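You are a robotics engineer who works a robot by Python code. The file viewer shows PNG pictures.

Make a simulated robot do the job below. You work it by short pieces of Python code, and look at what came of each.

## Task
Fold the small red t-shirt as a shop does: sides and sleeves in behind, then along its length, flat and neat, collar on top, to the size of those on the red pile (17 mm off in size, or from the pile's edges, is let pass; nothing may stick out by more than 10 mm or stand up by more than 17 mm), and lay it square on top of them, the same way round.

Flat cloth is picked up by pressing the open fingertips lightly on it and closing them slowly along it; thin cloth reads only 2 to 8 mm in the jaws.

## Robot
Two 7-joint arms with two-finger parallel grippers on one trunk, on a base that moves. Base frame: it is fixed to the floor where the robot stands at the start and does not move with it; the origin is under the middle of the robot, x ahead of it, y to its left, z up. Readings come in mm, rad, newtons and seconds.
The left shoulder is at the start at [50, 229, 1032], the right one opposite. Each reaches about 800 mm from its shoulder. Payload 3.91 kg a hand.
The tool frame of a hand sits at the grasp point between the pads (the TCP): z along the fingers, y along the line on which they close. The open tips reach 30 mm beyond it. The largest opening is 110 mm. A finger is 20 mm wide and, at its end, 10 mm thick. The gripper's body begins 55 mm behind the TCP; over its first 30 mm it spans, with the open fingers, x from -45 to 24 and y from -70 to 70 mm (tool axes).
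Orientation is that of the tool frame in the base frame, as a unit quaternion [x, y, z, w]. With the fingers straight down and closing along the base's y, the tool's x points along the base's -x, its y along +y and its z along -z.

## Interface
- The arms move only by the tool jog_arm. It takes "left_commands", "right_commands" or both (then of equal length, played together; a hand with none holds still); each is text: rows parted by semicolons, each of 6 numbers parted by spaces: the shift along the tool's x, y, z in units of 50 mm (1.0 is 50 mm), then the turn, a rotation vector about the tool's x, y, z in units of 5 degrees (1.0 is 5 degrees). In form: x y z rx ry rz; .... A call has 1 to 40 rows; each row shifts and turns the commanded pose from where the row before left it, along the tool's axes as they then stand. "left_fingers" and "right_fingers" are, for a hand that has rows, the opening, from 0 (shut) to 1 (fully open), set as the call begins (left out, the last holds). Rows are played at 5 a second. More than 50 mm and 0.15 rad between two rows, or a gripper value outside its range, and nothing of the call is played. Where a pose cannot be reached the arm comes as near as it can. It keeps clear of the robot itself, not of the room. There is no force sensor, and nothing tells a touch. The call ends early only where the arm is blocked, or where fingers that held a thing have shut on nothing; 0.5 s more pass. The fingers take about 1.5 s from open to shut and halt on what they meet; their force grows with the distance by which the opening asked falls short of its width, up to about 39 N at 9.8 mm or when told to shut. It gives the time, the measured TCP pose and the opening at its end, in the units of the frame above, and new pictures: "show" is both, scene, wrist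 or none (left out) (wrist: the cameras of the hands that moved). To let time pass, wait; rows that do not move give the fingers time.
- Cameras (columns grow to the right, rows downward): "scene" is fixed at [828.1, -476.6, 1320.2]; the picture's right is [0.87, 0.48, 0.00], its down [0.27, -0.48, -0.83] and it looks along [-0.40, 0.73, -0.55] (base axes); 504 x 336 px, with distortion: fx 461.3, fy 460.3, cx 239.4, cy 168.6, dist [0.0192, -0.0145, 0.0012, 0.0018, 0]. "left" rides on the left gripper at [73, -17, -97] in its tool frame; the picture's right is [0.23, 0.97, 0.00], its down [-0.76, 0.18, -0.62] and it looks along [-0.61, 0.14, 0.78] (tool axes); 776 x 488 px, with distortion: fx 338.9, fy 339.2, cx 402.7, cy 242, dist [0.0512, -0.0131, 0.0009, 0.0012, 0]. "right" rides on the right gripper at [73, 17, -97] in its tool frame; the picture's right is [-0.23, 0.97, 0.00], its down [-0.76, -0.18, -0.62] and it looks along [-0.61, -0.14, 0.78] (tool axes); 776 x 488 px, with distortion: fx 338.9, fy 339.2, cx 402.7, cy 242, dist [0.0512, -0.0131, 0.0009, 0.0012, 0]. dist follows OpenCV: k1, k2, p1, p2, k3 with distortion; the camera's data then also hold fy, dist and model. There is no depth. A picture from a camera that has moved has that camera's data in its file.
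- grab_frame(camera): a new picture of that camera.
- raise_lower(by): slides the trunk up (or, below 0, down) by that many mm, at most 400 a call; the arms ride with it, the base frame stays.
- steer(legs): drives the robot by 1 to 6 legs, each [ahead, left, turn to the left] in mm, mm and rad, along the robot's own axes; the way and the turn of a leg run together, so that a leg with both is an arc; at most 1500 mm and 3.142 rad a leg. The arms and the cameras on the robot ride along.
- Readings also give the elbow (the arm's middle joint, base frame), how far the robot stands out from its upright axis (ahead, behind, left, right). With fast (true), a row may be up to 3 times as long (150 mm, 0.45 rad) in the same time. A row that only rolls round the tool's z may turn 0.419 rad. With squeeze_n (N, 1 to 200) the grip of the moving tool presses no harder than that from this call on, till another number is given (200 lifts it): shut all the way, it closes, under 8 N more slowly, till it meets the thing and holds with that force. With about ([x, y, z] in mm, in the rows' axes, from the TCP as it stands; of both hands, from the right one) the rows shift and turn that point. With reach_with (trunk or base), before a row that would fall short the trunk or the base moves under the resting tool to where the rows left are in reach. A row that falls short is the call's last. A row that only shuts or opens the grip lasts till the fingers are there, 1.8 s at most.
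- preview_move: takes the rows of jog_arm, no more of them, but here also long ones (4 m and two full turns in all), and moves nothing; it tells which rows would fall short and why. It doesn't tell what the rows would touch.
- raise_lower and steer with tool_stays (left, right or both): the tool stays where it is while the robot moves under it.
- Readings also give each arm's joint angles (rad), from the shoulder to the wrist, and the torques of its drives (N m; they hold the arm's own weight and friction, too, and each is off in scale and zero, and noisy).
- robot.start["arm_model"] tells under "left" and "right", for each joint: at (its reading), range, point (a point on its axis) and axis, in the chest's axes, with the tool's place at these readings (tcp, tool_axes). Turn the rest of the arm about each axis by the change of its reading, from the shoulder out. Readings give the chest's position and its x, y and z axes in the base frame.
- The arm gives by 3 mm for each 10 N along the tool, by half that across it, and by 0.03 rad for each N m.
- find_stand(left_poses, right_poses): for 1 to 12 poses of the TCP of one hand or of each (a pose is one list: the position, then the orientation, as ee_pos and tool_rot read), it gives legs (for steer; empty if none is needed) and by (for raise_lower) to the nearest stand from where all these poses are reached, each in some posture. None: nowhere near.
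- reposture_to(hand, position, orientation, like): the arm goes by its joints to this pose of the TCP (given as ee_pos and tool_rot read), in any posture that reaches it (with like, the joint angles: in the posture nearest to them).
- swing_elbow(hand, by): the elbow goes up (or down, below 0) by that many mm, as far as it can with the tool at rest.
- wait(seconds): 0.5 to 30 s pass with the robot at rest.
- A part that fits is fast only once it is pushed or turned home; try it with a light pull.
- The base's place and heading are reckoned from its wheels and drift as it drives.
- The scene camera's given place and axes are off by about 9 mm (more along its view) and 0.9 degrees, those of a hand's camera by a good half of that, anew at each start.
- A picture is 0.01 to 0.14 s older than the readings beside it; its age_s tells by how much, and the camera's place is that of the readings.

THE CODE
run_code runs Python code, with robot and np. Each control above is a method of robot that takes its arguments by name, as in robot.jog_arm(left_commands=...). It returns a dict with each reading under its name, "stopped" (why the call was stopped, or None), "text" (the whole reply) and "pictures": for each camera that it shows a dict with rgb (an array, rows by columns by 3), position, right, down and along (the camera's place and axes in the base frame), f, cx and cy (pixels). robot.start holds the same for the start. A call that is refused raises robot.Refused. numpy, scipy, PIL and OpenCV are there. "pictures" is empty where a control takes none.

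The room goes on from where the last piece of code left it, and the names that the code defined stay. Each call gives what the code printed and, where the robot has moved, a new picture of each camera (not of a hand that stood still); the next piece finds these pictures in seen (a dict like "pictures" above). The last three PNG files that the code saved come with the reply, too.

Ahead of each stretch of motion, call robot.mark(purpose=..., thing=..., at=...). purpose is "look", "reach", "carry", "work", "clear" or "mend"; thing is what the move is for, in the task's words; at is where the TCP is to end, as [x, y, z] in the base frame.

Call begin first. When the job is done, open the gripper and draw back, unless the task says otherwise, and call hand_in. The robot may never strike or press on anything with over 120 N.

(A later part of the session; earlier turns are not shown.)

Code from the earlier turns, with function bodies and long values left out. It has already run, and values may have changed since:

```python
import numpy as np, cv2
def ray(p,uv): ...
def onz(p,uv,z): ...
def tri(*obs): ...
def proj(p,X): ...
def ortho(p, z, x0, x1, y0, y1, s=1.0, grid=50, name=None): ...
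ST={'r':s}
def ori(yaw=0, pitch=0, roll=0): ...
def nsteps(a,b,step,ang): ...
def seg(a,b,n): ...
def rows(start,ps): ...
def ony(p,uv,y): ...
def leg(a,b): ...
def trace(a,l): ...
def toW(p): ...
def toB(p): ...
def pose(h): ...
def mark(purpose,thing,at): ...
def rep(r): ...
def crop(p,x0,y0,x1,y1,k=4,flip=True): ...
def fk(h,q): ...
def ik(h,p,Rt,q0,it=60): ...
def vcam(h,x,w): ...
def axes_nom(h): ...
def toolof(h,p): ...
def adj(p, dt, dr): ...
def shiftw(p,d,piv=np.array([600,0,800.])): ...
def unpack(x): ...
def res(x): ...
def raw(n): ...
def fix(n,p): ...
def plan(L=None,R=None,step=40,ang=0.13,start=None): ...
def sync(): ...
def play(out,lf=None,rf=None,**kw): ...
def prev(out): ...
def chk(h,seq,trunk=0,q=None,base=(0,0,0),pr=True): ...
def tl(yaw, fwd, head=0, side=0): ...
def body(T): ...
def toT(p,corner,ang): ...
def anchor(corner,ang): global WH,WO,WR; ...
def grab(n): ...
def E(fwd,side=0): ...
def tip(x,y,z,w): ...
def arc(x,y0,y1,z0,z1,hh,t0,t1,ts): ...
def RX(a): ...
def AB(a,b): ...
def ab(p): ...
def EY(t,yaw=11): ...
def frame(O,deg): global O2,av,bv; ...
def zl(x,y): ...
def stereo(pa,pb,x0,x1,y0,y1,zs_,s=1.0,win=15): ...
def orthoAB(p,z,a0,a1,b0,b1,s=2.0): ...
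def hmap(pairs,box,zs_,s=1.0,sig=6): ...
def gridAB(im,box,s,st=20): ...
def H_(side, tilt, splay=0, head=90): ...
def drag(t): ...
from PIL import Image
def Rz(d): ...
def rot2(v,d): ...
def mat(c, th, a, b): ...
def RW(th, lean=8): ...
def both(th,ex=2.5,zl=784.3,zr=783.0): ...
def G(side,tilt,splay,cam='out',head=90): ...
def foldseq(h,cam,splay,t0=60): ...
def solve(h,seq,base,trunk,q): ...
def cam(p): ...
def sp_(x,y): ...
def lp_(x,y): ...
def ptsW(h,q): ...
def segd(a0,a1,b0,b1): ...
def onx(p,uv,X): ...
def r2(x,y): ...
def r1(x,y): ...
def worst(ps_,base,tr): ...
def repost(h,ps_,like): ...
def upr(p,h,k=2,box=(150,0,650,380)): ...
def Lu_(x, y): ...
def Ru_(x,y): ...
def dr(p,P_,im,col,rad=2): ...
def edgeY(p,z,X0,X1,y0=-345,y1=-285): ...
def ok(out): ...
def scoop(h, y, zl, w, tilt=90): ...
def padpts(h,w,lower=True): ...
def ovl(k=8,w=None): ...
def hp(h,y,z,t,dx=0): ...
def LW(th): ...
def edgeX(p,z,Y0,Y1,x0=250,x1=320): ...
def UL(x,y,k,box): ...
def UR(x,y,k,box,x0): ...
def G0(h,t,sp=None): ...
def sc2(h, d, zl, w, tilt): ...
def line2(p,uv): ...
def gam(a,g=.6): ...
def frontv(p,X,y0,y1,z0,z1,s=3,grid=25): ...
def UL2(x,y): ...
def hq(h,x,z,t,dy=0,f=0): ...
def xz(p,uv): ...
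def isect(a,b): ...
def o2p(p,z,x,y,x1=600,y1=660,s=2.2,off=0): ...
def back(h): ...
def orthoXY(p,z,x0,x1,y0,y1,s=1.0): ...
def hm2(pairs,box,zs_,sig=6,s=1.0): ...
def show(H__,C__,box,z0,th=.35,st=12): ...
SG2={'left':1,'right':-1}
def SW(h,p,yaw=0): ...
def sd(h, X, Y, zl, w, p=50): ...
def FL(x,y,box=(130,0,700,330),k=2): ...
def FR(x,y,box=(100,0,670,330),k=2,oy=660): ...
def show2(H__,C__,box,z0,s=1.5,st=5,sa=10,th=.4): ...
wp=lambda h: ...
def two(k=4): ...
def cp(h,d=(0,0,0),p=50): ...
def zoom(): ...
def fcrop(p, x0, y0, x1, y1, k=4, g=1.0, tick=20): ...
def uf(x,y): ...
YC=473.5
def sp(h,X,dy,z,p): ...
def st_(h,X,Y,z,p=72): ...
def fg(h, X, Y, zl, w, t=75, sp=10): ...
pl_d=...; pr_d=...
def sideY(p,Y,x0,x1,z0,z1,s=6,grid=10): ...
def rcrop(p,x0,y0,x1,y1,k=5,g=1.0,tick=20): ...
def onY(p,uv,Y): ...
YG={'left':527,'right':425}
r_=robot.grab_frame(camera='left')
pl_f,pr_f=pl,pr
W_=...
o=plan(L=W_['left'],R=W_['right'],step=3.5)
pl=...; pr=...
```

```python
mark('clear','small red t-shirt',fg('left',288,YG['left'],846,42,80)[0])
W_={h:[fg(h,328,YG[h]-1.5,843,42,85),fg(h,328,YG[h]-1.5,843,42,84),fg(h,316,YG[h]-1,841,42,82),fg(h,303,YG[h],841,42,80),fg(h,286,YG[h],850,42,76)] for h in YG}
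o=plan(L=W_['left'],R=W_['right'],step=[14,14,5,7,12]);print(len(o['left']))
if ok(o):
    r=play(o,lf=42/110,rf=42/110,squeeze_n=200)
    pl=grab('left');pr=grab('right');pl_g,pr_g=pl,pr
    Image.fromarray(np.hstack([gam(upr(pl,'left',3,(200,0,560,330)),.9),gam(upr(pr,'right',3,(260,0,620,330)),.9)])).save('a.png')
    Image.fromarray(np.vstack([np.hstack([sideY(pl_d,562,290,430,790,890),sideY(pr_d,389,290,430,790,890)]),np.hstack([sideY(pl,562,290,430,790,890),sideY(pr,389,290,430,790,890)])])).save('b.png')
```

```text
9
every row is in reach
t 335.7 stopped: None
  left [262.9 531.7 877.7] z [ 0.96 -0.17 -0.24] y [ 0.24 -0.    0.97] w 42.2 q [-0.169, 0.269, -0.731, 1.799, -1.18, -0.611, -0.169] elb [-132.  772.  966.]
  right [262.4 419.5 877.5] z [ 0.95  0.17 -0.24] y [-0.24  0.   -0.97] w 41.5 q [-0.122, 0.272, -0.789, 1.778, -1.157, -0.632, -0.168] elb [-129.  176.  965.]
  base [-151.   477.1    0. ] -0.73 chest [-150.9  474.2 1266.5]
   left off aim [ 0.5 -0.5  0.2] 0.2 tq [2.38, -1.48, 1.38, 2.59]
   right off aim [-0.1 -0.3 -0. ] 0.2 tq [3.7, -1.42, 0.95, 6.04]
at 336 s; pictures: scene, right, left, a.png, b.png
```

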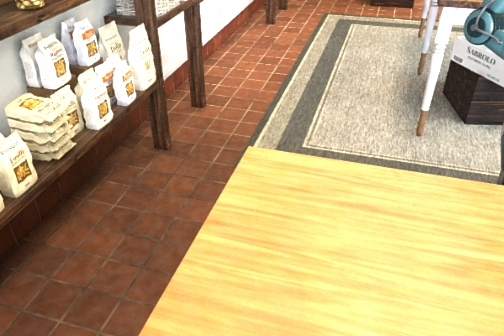

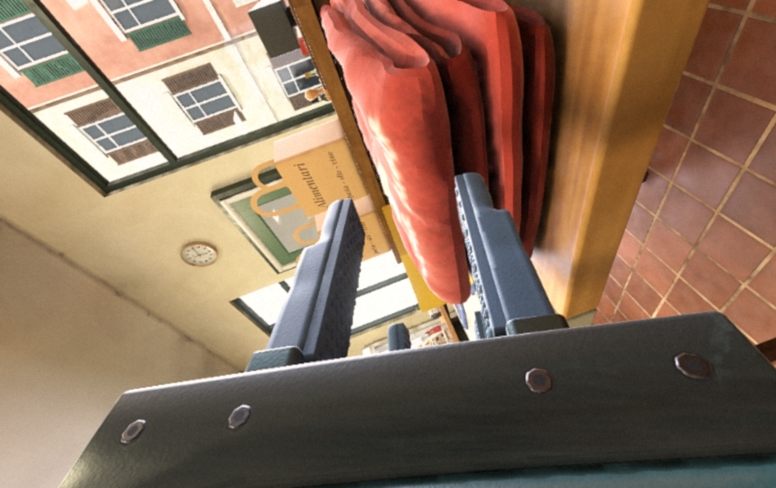

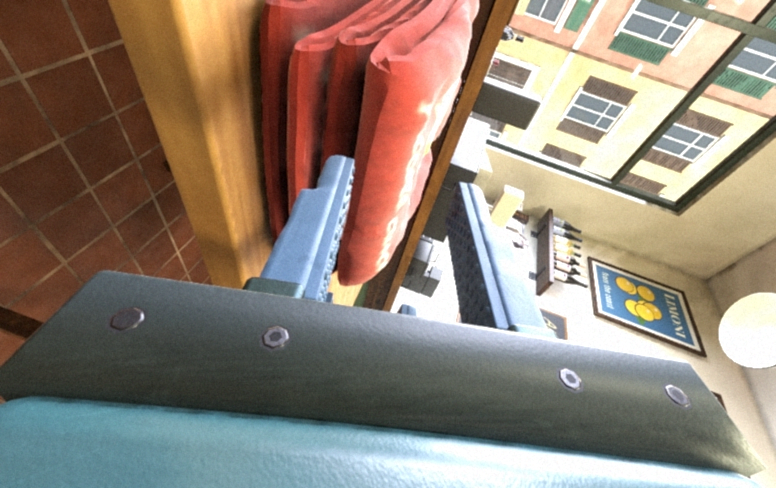

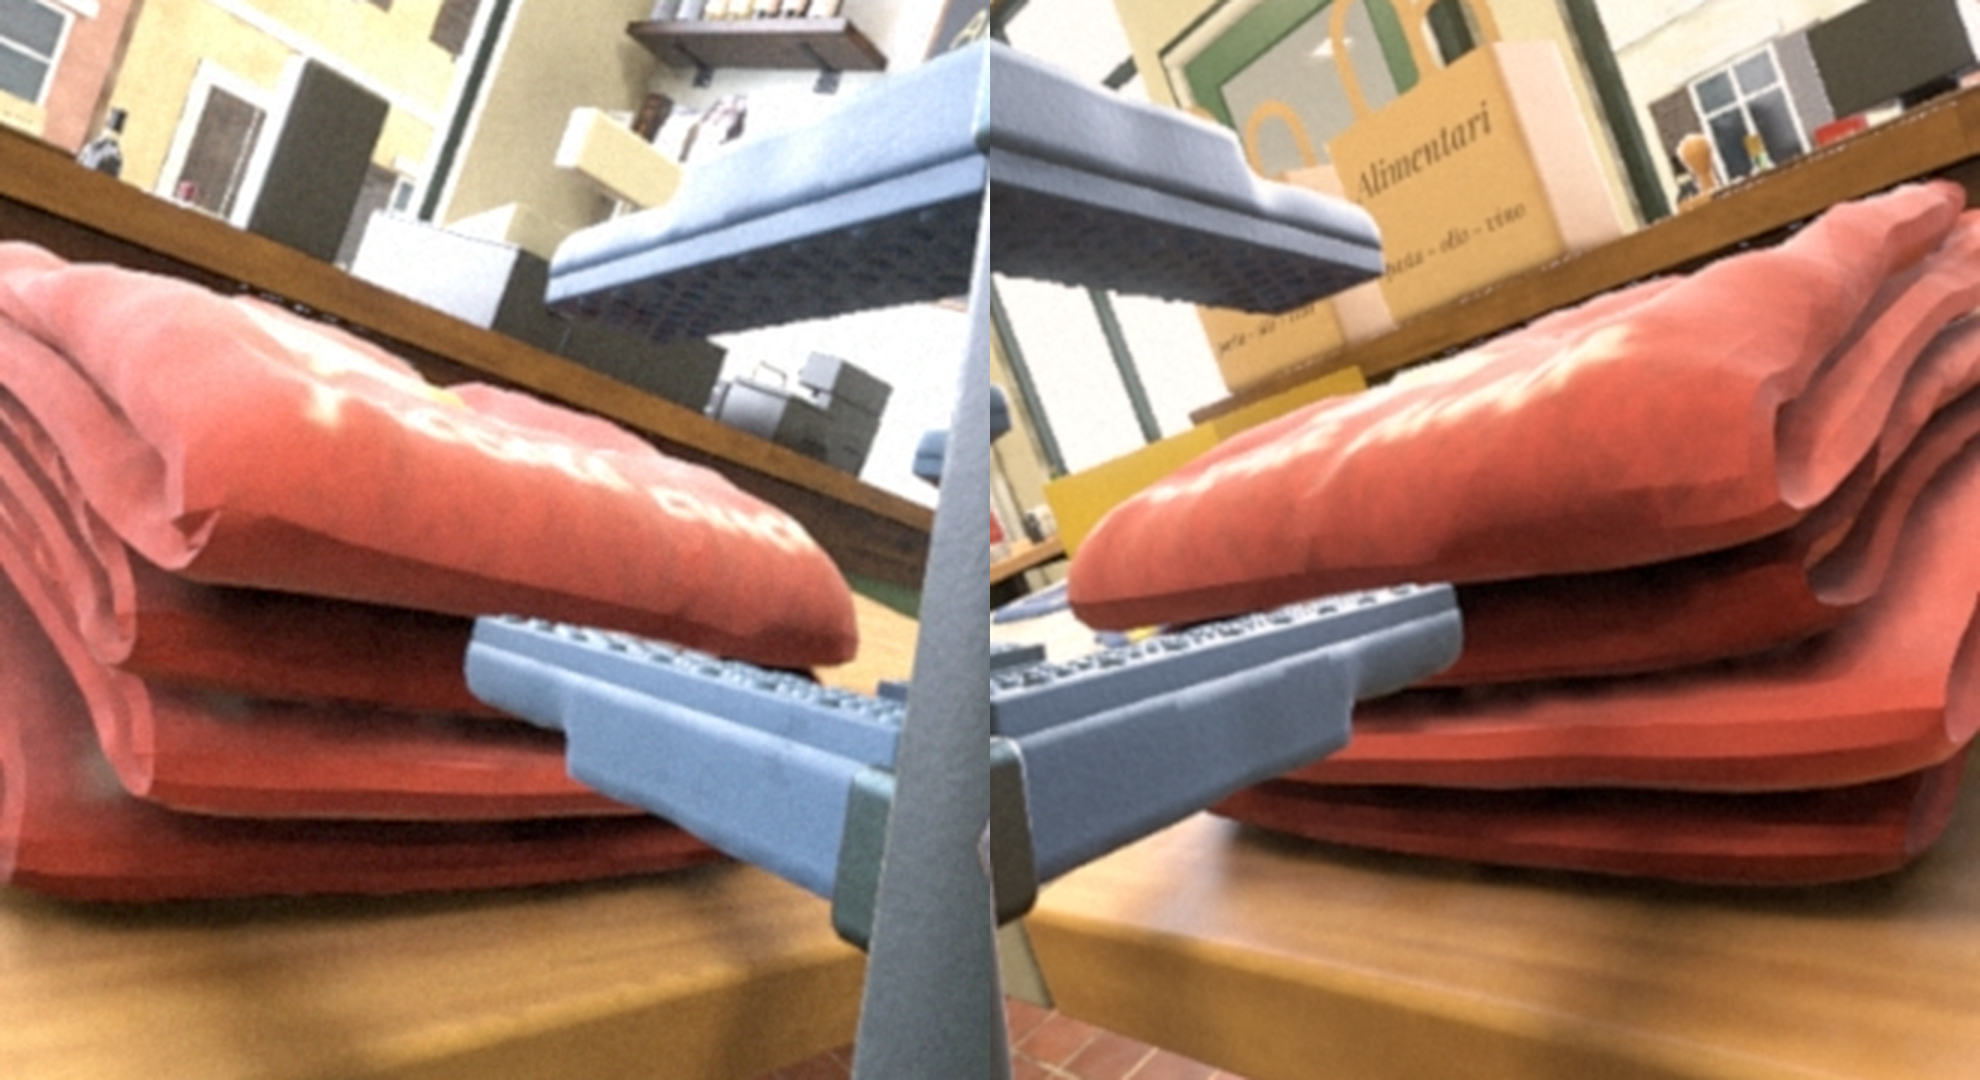

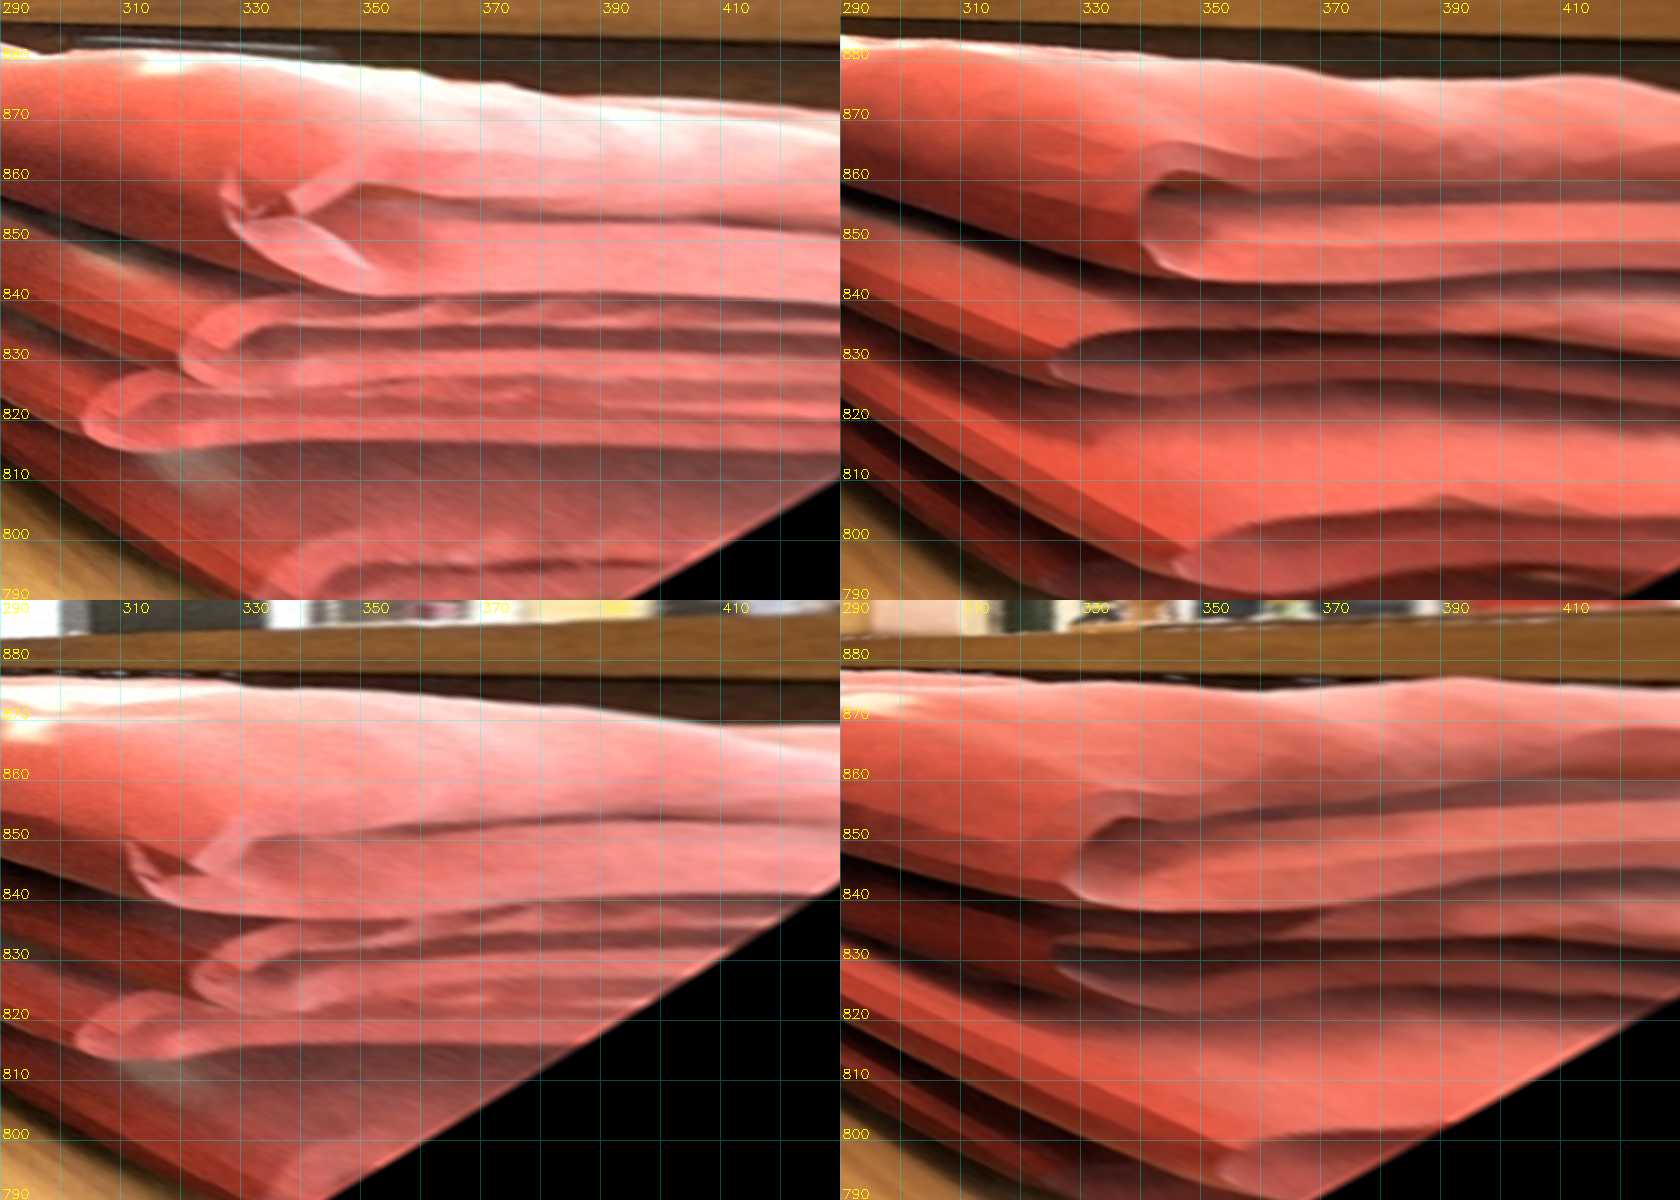

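```python
def ov(h,X,dy,z,t,sp=10): return tip(X,YC+SG2[h]*dy,z,G0(h,t,sp))
mark('reach','small red t-shirt',ov('left',350,70,925,35)[0])
o=plan(L=[ov('left',292,58,912,62),ov('left',350,70,925,35)],R=[ov('right',292,58,912,62),ov('right',350,70,925,35)],step=22,ang=.12)
o2=plan(L=[ov('left',450,70,920,30)],R=[ov('right',450,70,920,30)],step=22,start={h:o[h][-1] for h in o})
if ok({h:o[h]+o2[h] for h in o}):
    r=play(o,lf=0,rf=0)
    pl=grab('left');pr=grab('right');pl_h,pr_h=pl,pr
    mark('look','small red t-shirt',ov('left',450,70,920,30)[0])
    r=play(o2)
    pl=grab('left');pr=grab('right');pl_i,pr_i=pl,pr
    Image.fromarray(np.vstack([np.hstack([gam(ortho(a,862,290,570,360,590,3,25),1.3),ortho(b,862,290,570,360,590,3,25)]) for a,b in((pl_h,pr_h),(pl_i,pr_i))])).save('a.png')
```

```text
every row is in reach
t 337.5 stopped: None
  left [334.6 548.5 949.9] z [ 0.56 -0.17 -0.81] y [ 0.82 -0.    0.57] w 0.0 q [0.347, 0.258, -0.618, 1.92, 0.183, -1.457, -0.904] elb [ 23. 768. 987.]
  right [332.9 397.8 949.1] z [ 0.56  0.17 -0.81] y [-0.82  0.   -0.57] w 0.0 q [0.379, 0.257, -0.665, 1.897, 0.197, -1.442, -0.892] elb [ 22. 176. 991.]
  base [-151.   477.1    0. ] -0.73 chest [-151.   474.3 1266.5]
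   left off aim [ 1.5 -0.2  0.7] 0.2 tq [6.62, -0.86, 2.79, 1.86]
   right off aim [-0.2 -0.5 -0.1] 0.1 tq [8.89, -1.62, 2.92, 5.2]
t 338.9 stopped: None
  left [436.1 547.9 946.3] z [ 0.49 -0.18 -0.85] y [ 0.87 -0.    0.5 ] w 0.0 q [0.628, 0.152, -0.574, 1.45, 0.333, -1.374, -1.037] elb [  98.  735. 1027.]
  right [435.3 398.6 945.7] z [ 0.49  0.17 -0.85] y [-0.87 -0.   -0.5 ] w 0.0 q [0.658, 0.138, -0.621, 1.417, 0.349, -1.356, -1.028] elb [  97.  209. 1032.]
  base [-151.   477.1    0. ] -0.73 chest [-151.   474.3 1266.5]
   left off aim [ 0.9 -0.9  0.7] 0.3 tq [9.58, -0.89, 2.67, 1.8]
   right off aim [0.1 0.3 0.1] 0.2 tq [11.99, -1.43, 2.98, 5.21]
at 339 s; pictures: scene, right, left, a.png
```

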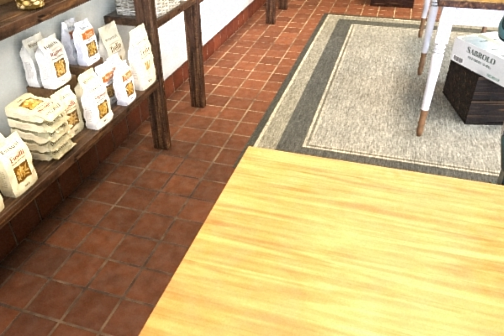

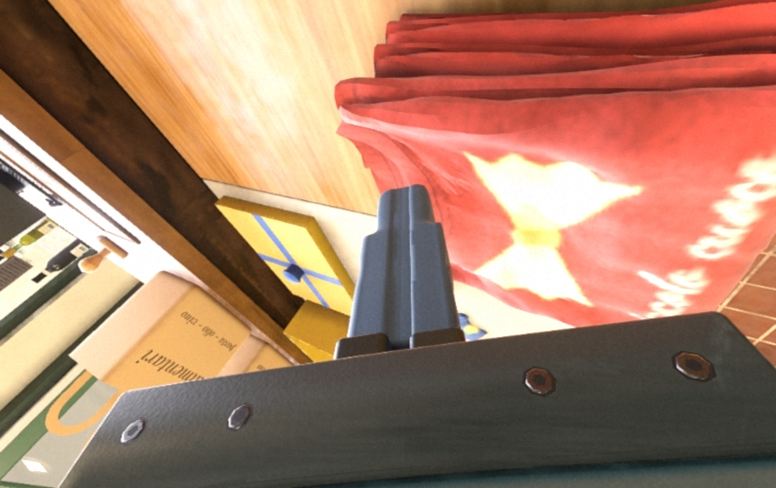

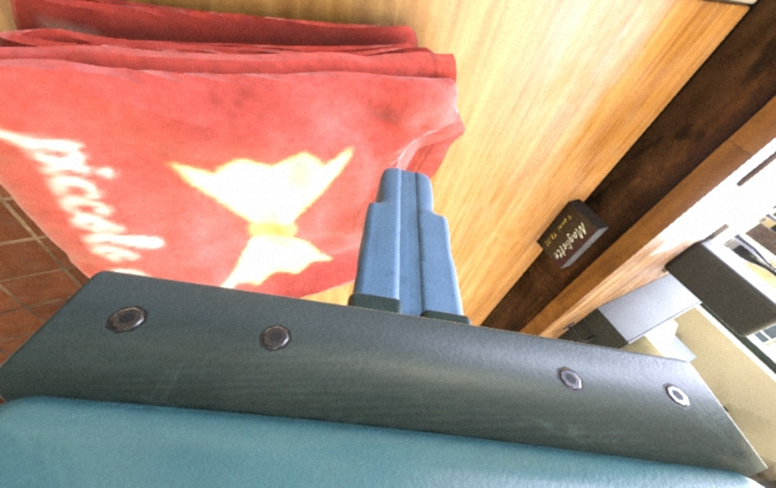

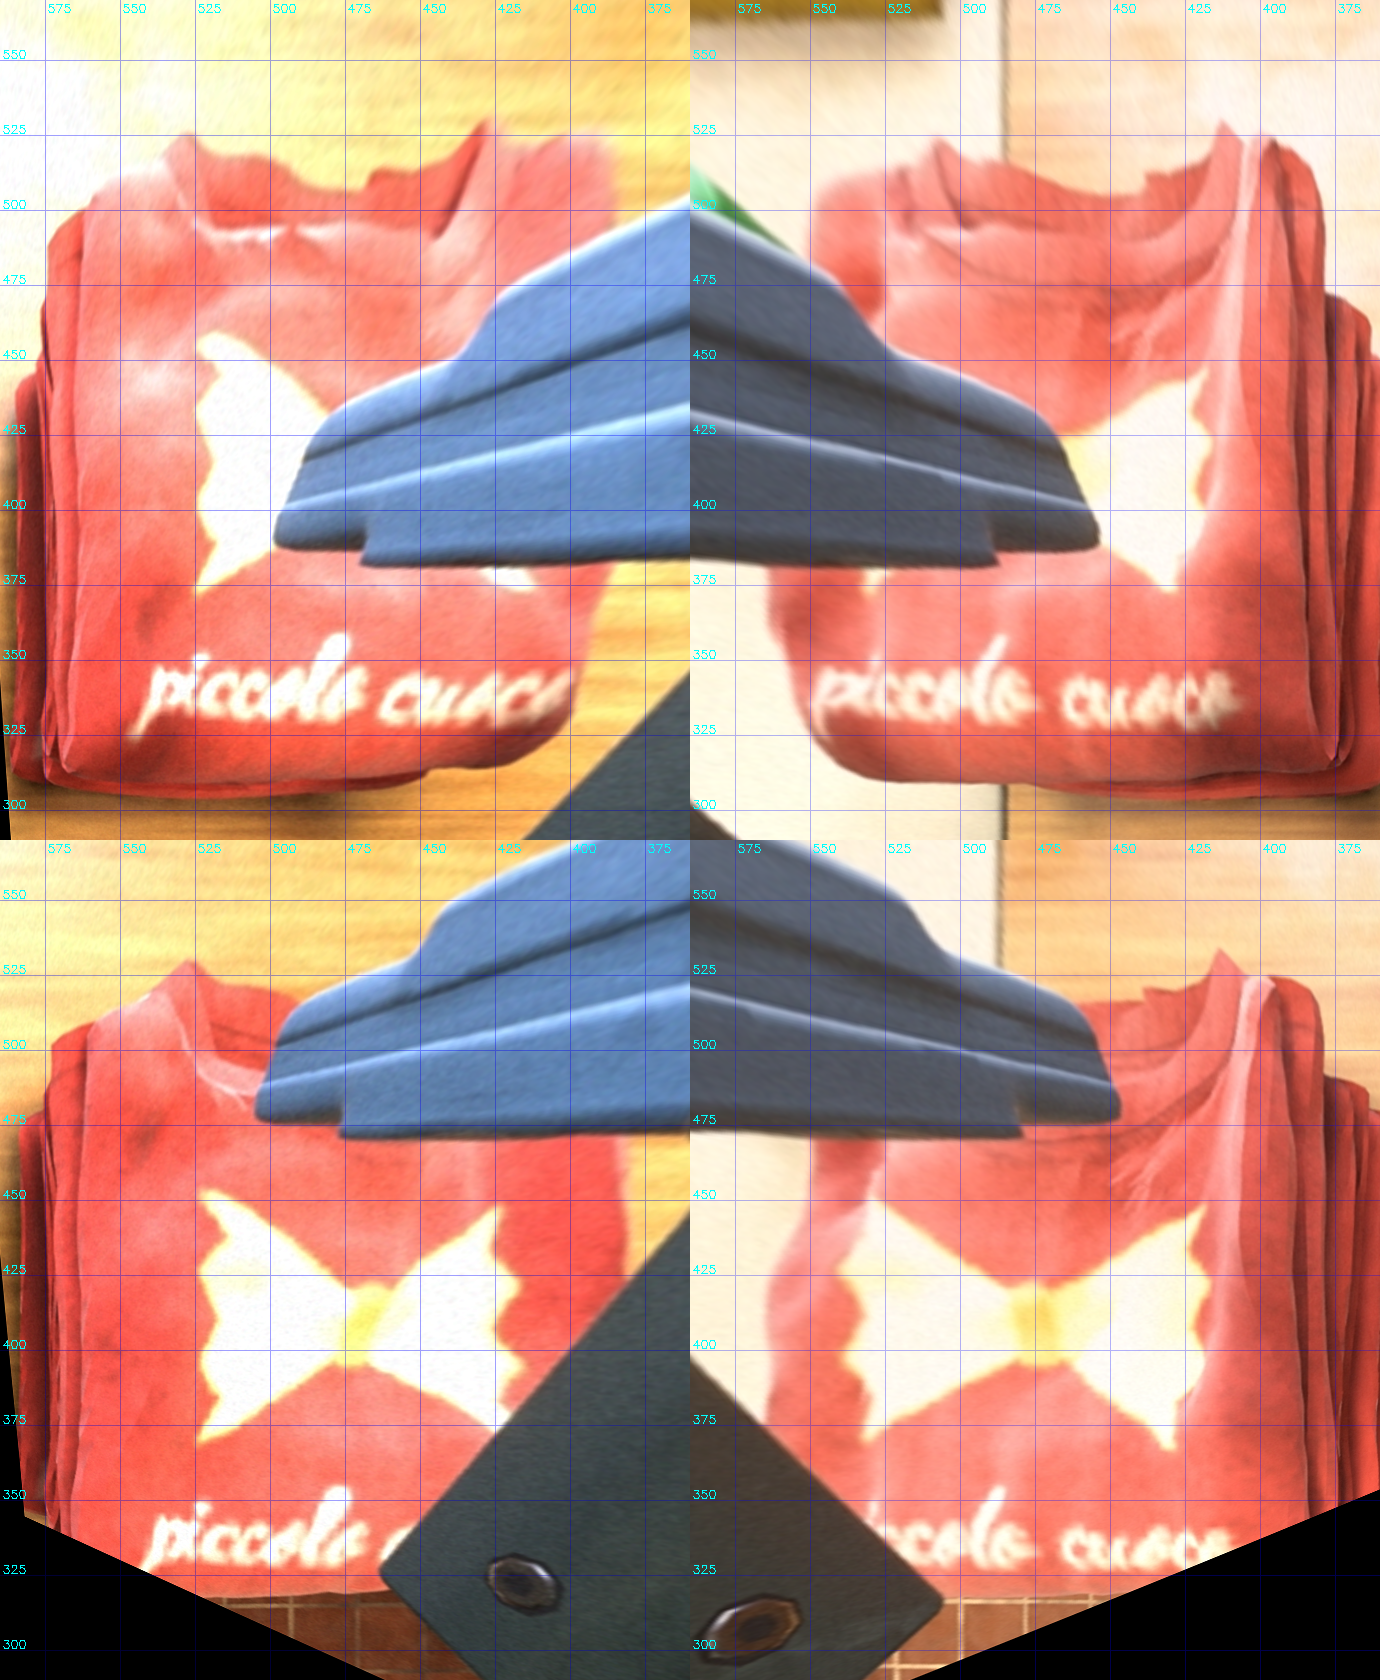

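```python
box=(310,550,375,580);zs=np.arange(835,890,1.)
H1,C1=hm2([(pl_h,pl_i)],box,zs,sig=6);show(H1,C1,box,835,.4)
H2,C2=hm2([(pr_h,pr_i)],box,zs,sig=6);show(H2,C2,box,835,.4)
print(pl_h['position'].round(),pl_i['position'].round())
Image.fromarray(np.vstack([rcrop(pl_i,200,0,520,200,5,1.5),rcrop(pr_i,280,0,600,200,5,1.2)])).save('a.png')
Image.fromarray(np.vstack([rcrop(pl_h,330,0,570,200,5,1.5),rcrop(pr_h,230,0,470,200,5,1.2)])).save('b.png')
```

```text
580 568 556 544 532 520 508 496 484 472 460 448 436 424 412 400 388 376
 550  48   .   .   .  21  21  18   5   0  54  45  12  39  54  53  22  21  19
 538  45   .   .   .  22  21  21  22  34   .  13  42  30  27  26  24  33  31
 526   5  12  21  22  22  21  22  22  22  20   .  18  18  29  27  26   .  54
 514  14  12  15  24  24  23  22  22   0   .   .  48  44  54  40  39  47  46
 502  17  14  16  27  26  24  25  52   3   5   .  47  46   .  51  49  47  43
 490  25  25  22  29  27  27  30  53  52   8   .  48  46  44  40   .   .  43
 478   0   .  30  29  28  30  32  32  49  48   .   .   .   .   .  41   .  44
 466   0   0  30  29  29  33  33  33  43   .   .   .  25   .   .  41  32  33
 454  47  11   1  29  29  34  36  36  36  34  24   .  31   .  12  48  36  35
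 442  17  17   1  31  32  36  36  36  34  32   .   .   .  17  51   .   .  35
 430  17  10   3  34  36  37  36  35   0   .  27  25  22   .   .   .   .  20
 418  12  12  37  37  36  32  26  36  50  47   .   .   .   .   .   .   .  28
 406  10   7  12  37  37  36   0   0  52   .   1  17   .   .   .   .   .   .
 394  36  15  13  37  35  32  26   .   .   .   .  25   .   .   .   .   .   0
 382  41  35  33  37  34  33  31   .   .   .   .   .   .   .   .   .   .  37
 370  40  35  34   .  33  33  33  33  32  32  31   4   .  21  20   .   .   .
 358  53  33  29  30  31  32  32  33  33  33   .   .   .   .   .   .   .   3
 346   .   .   .  31  31  32  32  33  33  33  29   .   .   .   .   .   .   .
 334   .   .   .  41  31  30  30  30  30  30   .   .   0   .  43   .   .   .
 322   .   .   .  43  44  54   .  27   .   .   0   0   .  42  46  45   .   .
     580 568 556 544 532 520 508 496 484 472 460 448 436 424 412 400 388 376
 550  43  44  45   9  49  13  14  27  34  42  52  10  14  38  22  19  19  52
 538  54  45   .   .  49   2  54  15  16  17  10  15  17  17  22  24  22  19
 526  45  46  48  50   .  44  46   8  16  44  11  15  17  18  20  25   0  15
 514   1   .  50  52  53  16   .  22  21  47  52   .  20  20  22  27  17  17
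 502   .   .   .   .  54  14   .   7  23  24  26  46  22  22  22  29  21  23
 490   .   .   .   .  32  17   .   .   .   3   .  23  24  22  21  29   1   1
 478   .   .  30   .   .   .   .   .  39   .   .  50  24  22  21  29   2   2
 466  24  35  54   .  28  35   .  34  34  34  25  46  25  24  24   0   2   5
 454  53  54  54   .   .  36  35  36  35  34  28  27  26  25  23   0   3   1
 442  53  54  54   .   0  17  20  40  17  30  29  27  27  25  26   7   5  19
 430  13   .   .   .   .   .  22  24  44  47  28  28  28  27  28   1   1  27
 418   .   .   .   .   .   .   .   .  46  48  50  28  28  27  28   0  16  30
 406  46  48   .   .   .   .   0   0   .   .   .   9  25  27  28   2  20  26
 394   1   1  52  54   3   .   .   .   .  36   .   .  24  28  29  14  20  24
 382   1   2   8   .   4   .   .   .   .  32   .  37  32  33  21  35  24  24
 370   1   .   0  23  28   7   .  31  30  33  33  33  33  34  34  34  28   2
 358   7   7  11  16  23  29  31  31  31  32  33  33  34  35  35  13   1   1
 346   3   6  11  17   .  29  31  31  32  32  31  32  32  32  33   9  17   .
 334   3   7  12  17   .   .  30  30  30  30  30  30  31  33  25   .   .   .
 322  51  52   7   .   .   .  30  28  28   0   .  54  39  35  25  27   .   .
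[ 274.  635. 1006.] [ 381.  634. 1008.]
at 339 s; pictures: a.png, b.png
```

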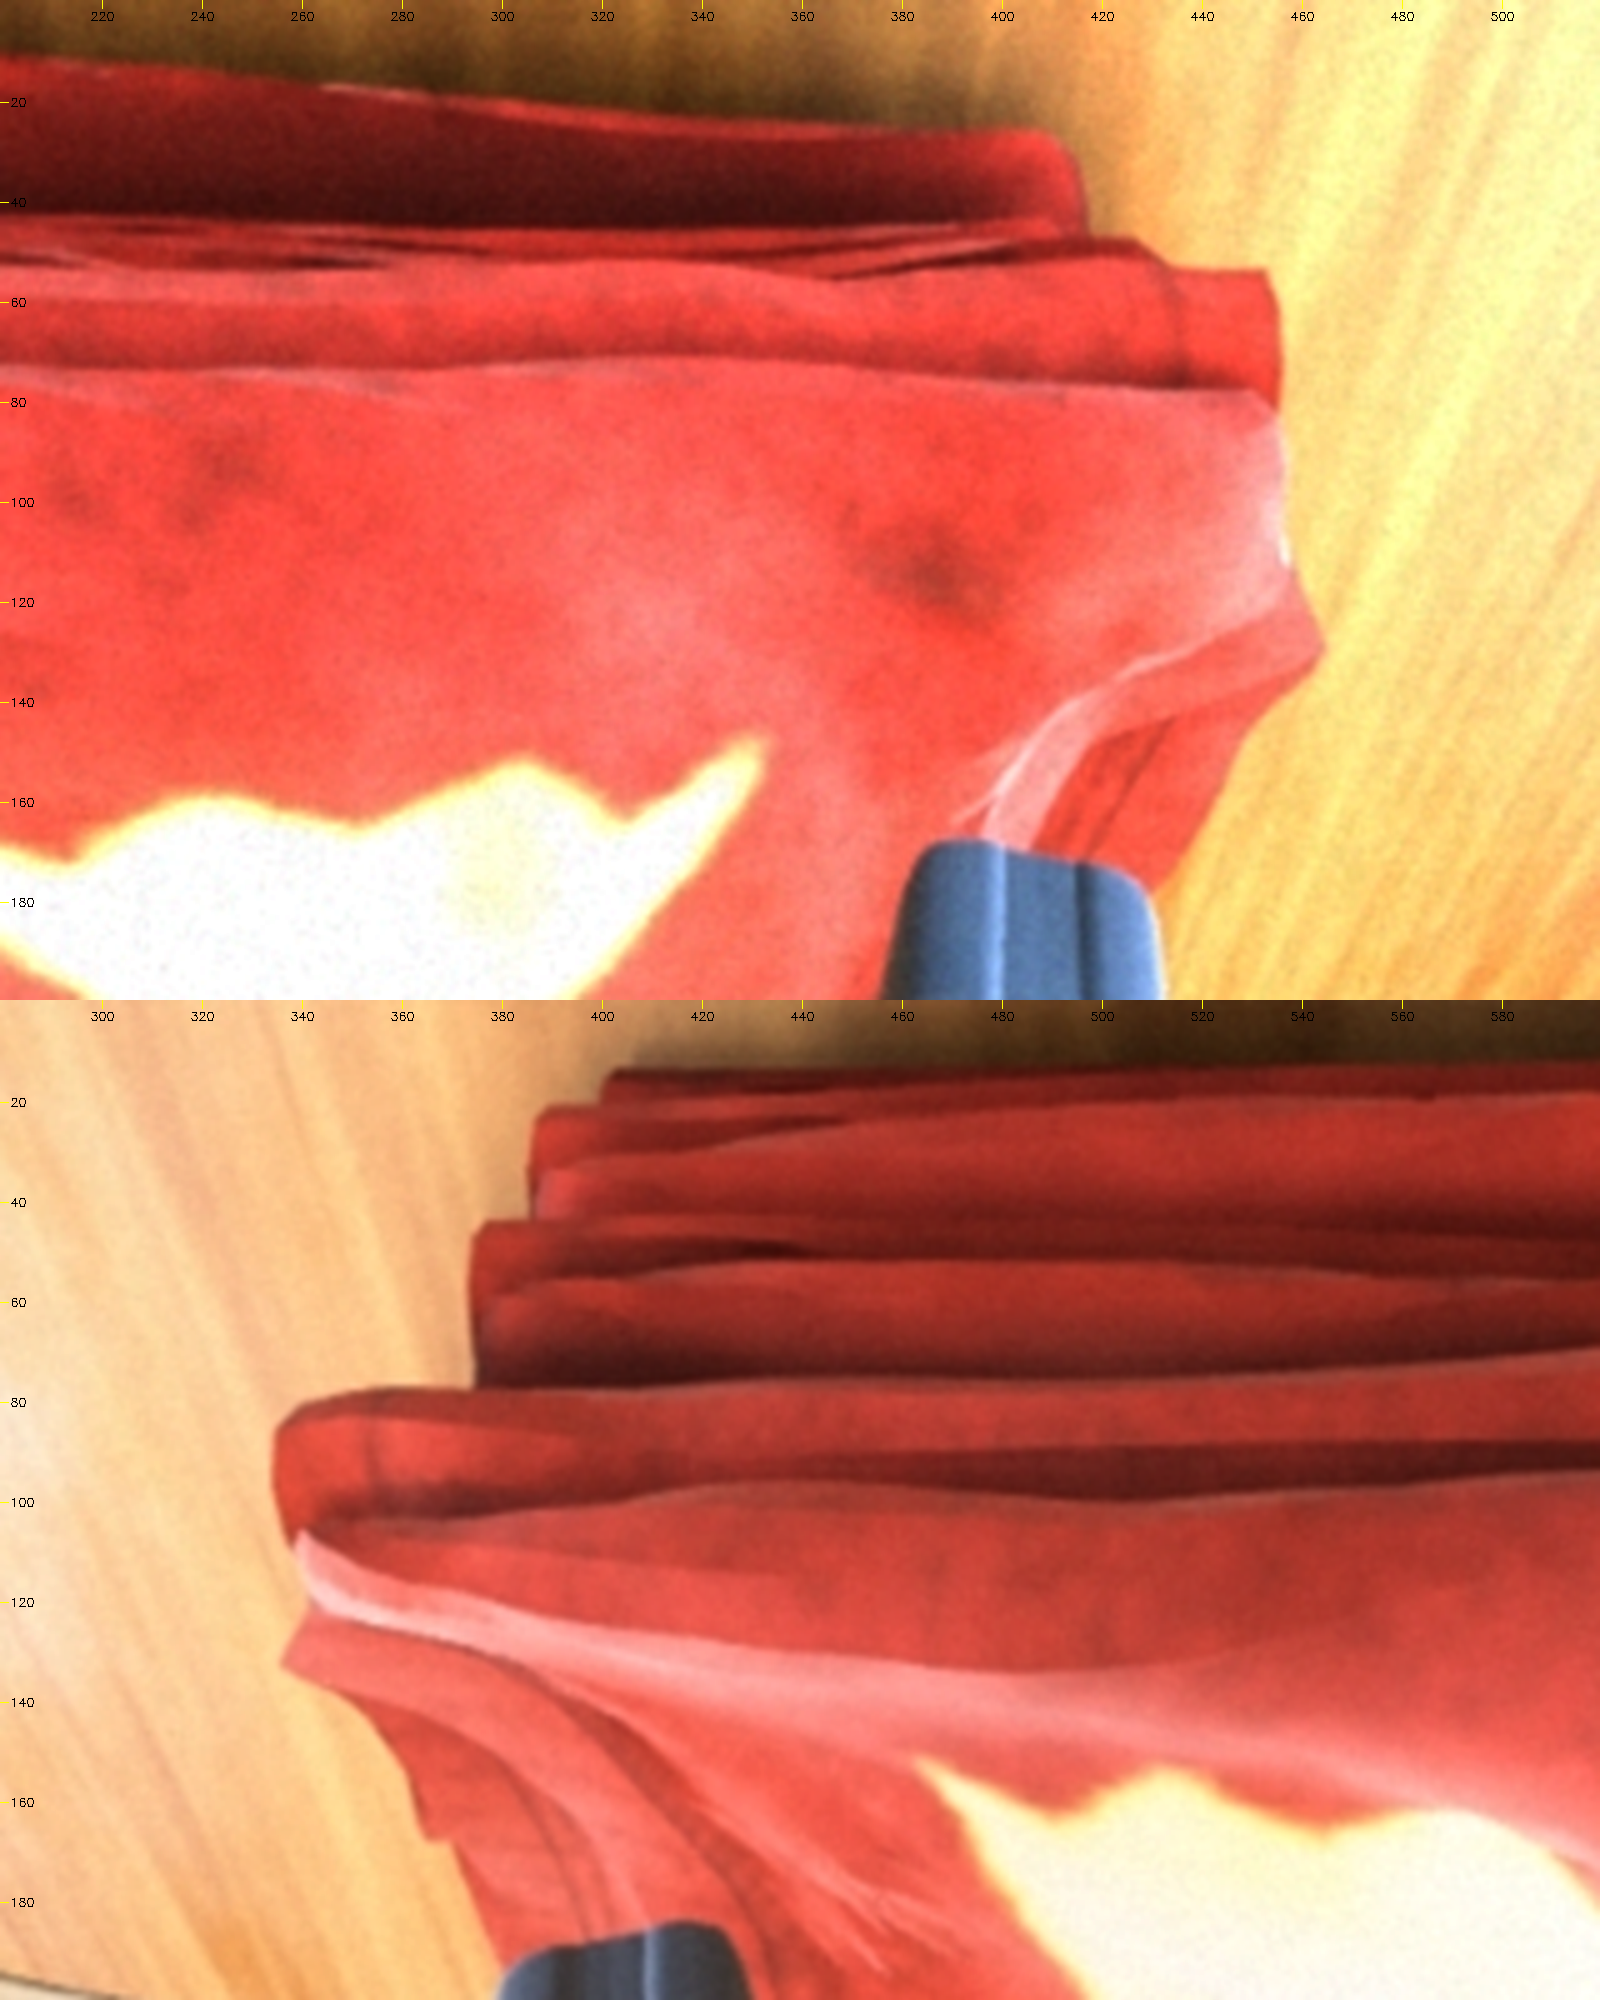

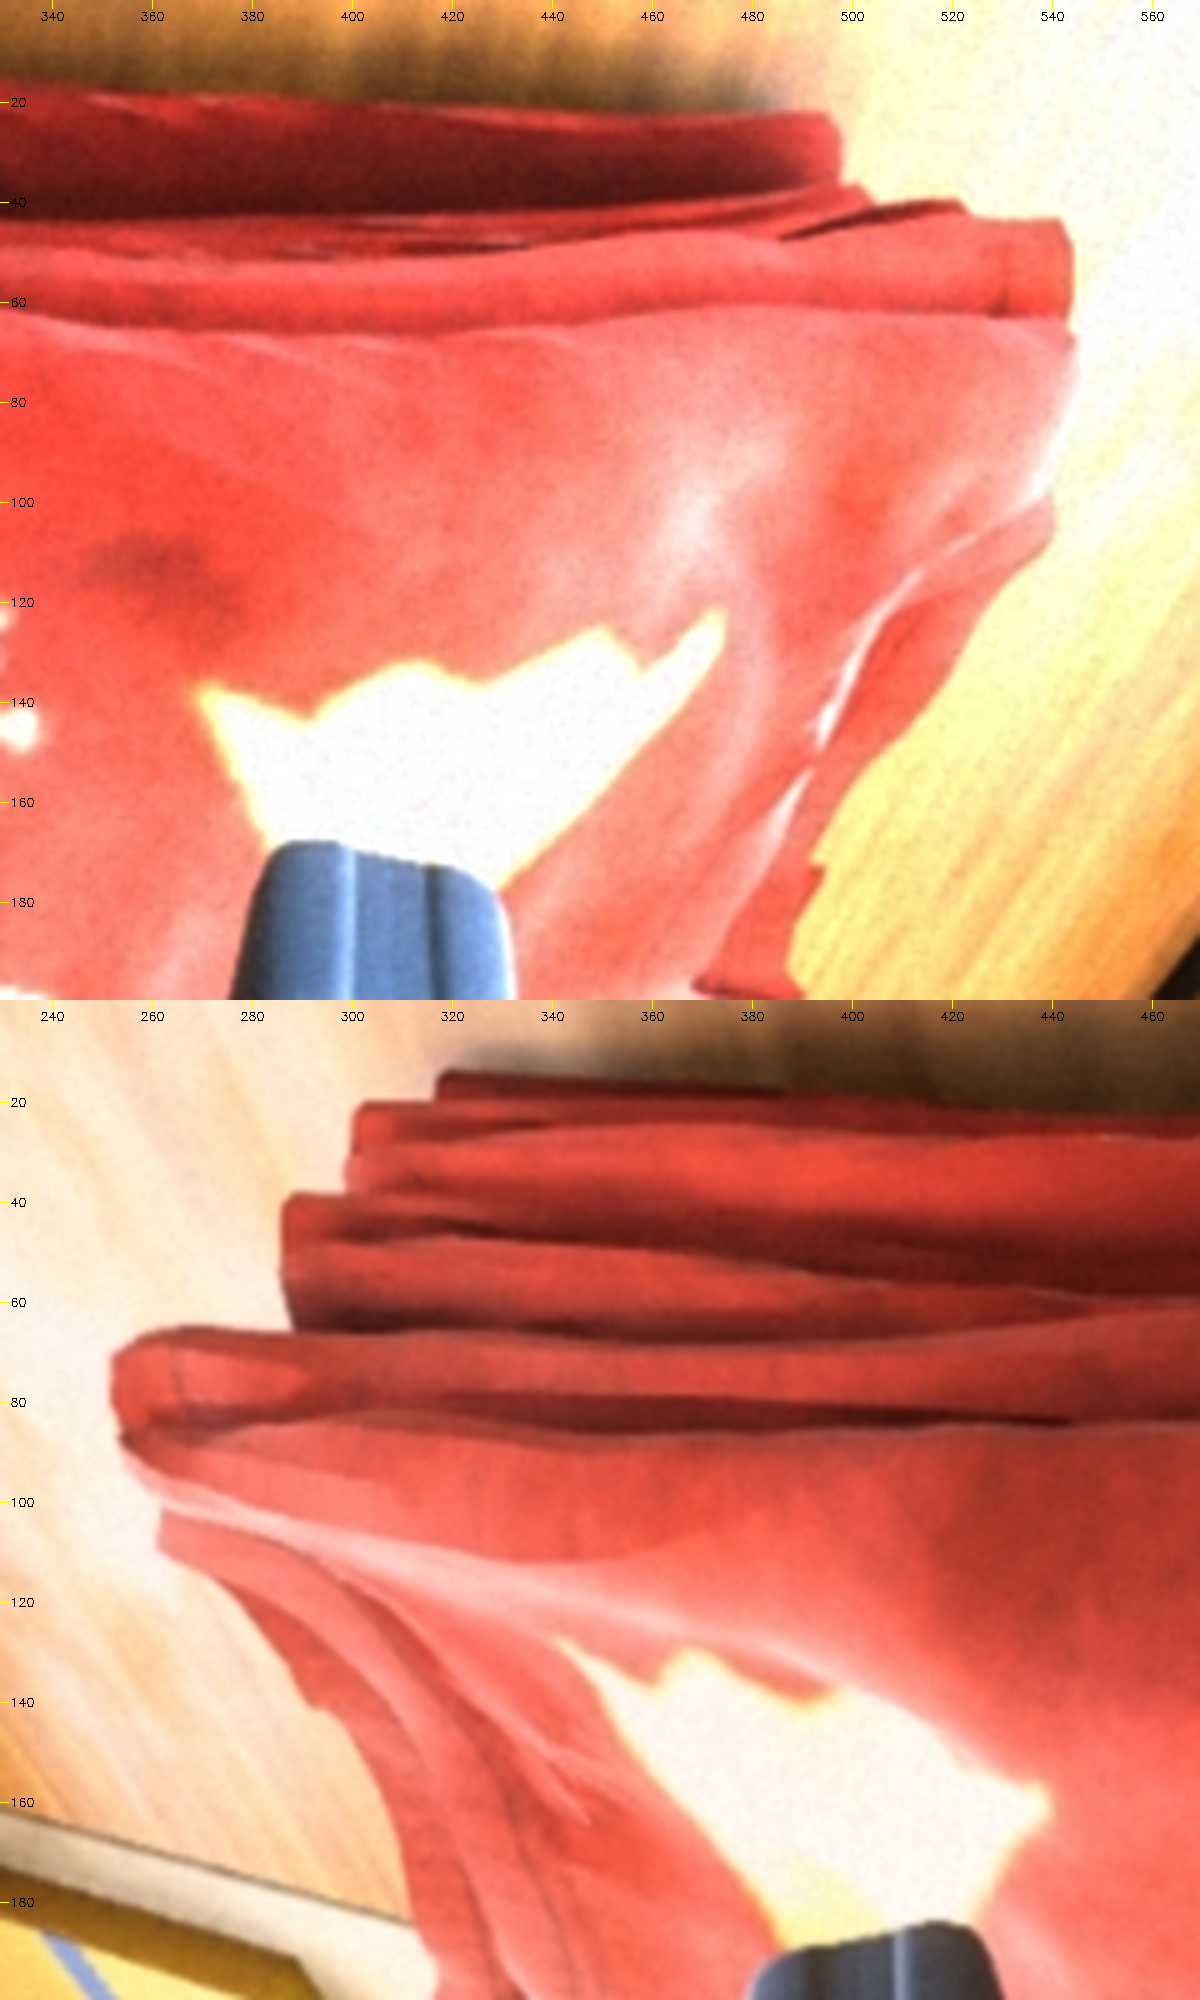

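```python
def uv_from_ortho(p,X,Y,z=862): return tuple(proj(p,[X,Y,z])[0])
print('L tip',tri((pl_i,(464,130)),(pl_h,(540,106)),(pr_h,uv_from_ortho(pr_h,523,508))))
print('R tip',tri((pr_i,(336,132)),(pr_h,(261,109)),(pl_h,uv_from_ortho(pl_h,530,428))))
print('L sh',tri((pl_i,(454,81)),(pl_h,(544,67))))
print('L hem',tri((pl_i,(453,54)),(pl_h,(541,43))))
print('R sh',tri((pr_i,(339,106)),(pr_h,(254,87))))
print('R hem',tri((pr_i,(336,85)),(pr_h,(253,71))))
print('p3 R hem',tri((pr_i,(376,44)),(pr_h,(287,38))))
print('p2 R hem',tri((pr_i,(388,21)),(pr_h,(302,20))))
print('p1 R hem',tri((pr_i,(401,13)),(pr_h,(318,14))))
print('p3 L',tri((pl_i,(426,47)),(pl_h,(520,39))))
print('p2 L',tri((pl_i,(410,43)),(pl_h,(501,36))))
print('p1 L',tri((pl_i,(410,26)),(pl_h,(495,22))))
for t in(0,5,10,15):
  for X in(410,470):
    Q,E_=solve('left',[ov('left',X,65,880,t),ov('left',X,65,845,t)],(-151,477,-0.73),234,np.array(ST['r']['left_joint angles']));print(t,X,round(E_,1),Q[-1].round(2))
```

```text
L tip (array([539.8, 521.7, 852.8]), [1.0, 1.3, 0.4])
R tip (array([541.7, 418.1, 855. ]), [0.8, 0.6, 0.4])
L sh (array([514.2, 555.9, 855.5]), [0.1, 0.1])
L hem (array([519.5, 564.7, 840.9]), [0.8, 0.8])
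R sh (array([522.5, 395.1, 862.1]), [0.2, 0.2])
R hem (array([527.3, 387.6, 853.4]), [0.1, 0.1])
p3 R hem (array([514.1, 378.2, 822.9]), [0.3, 0.3])
p2 R hem (array([516.9, 374.4, 800.7]), [0.1, 0.1])
p1 R hem (array([518.1, 376.7, 781.9]), [0.1, 0.1])
p3 L (array([506.1, 564.2, 832.2]), [0.6, 0.6])
p2 L (array([506.2, 559.2, 814.8]), [0.7, 0.7])
p1 L (array([515.7, 561.6, 795.9]), [0.6, 0.6])
0 410 0.0 [ 0.94  0.17 -1.    0.94  0.97 -1.41 -0.97]
0 470 18.0 [ 1.22 -0.2  -0.75  0.06  0.85 -1.2  -1.4 ]
5 410 0.0 [ 0.88  0.21 -0.96  1.07  0.87 -1.38 -0.93]
5 470 0.0 [ 1.04 -0.02 -0.84  0.51  0.83 -1.27 -1.2 ]
10 410 0.0 [ 0.81  0.23 -0.91  1.17  0.76 -1.36 -0.9 ]
10 470 0.0 [ 0.96  0.06 -0.84  0.73  0.76 -1.26 -1.11]
15 410 0.0 [ 0.73  0.24 -0.86  1.27  0.64 -1.33 -0.89]
15 470 0.0 [ 0.88  0.1  -0.83  0.88  0.68 -1.22 -1.06]
at 339 s; pictures: none, as the robot has not moved
```

```python
def pt(h,X,Y,z,t=5,sp=10): return tip(X,Y,z,G0(h,t,sp))
mark('work','small red t-shirt',pt('right',462,403,846)[0])
L=[pt('left',462,515,888),pt('left',462,513,868),pt('left',462,513,849),pt('left',462,513,849),pt('left',462,513,849),pt('left',462,514,880),
   pt('left',425,530,892),pt('left',385,540,882),pt('left',385,540,866),pt('left',385,541,848),pt('left',385,541,848),pt('left',385,541,848)]
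R=[pt('right',462,412,888),pt('right',462,410,868),pt('right',462,404,847),pt('right',462,403,847),pt('right',462,403,847),pt('right',462,402,880),
   pt('right',425,408,892),pt('right',385,415,884),pt('right',385,413,868),pt('right',385,408,848),pt('right',385,407,848),pt('right',385,407,848)]
o=plan(L=L,R=R,step=[15,10,7,5,5,14,25,25,10,7,5,5],ang=.12);print(len(o['left']))
if ok(o):
    r=play(o,lf=40/110,rf=40/110)
    pl=grab('left');pr=grab('right')
```

```text
27
every row is in reach
t 345.3 stopped: None
  left [382.8 546.1 878. ] z [ 0.09 -0.17 -0.98] y [ 1.   -0.01  0.09] w 40.0 q [0.641, 0.091, -0.552, 1.234, 0.499, -1.592, -1.065] elb [ 102.  717. 1028.]
  right [382.5 402.2 877.7] z [ 0.09  0.17 -0.98] y [-1.    0.   -0.09] w 40.0 q [0.672, 0.068, -0.597, 1.19, 0.518, -1.571, -1.059] elb [ 102.  231. 1034.]
  base [-151.   477.1    0. ] -0.73 chest [-151.   474.3 1266.5]
   left off aim [ 0.4 -0.1  0.6] 0.3 tq [9.9, -1.06, 2.35, 1.59]
   right off aim [0.1 0.4 0.3] 0.2 tq [12.67, -2.19, 2.19, 4.54]
at 346 s; pictures: scene, right, left
```

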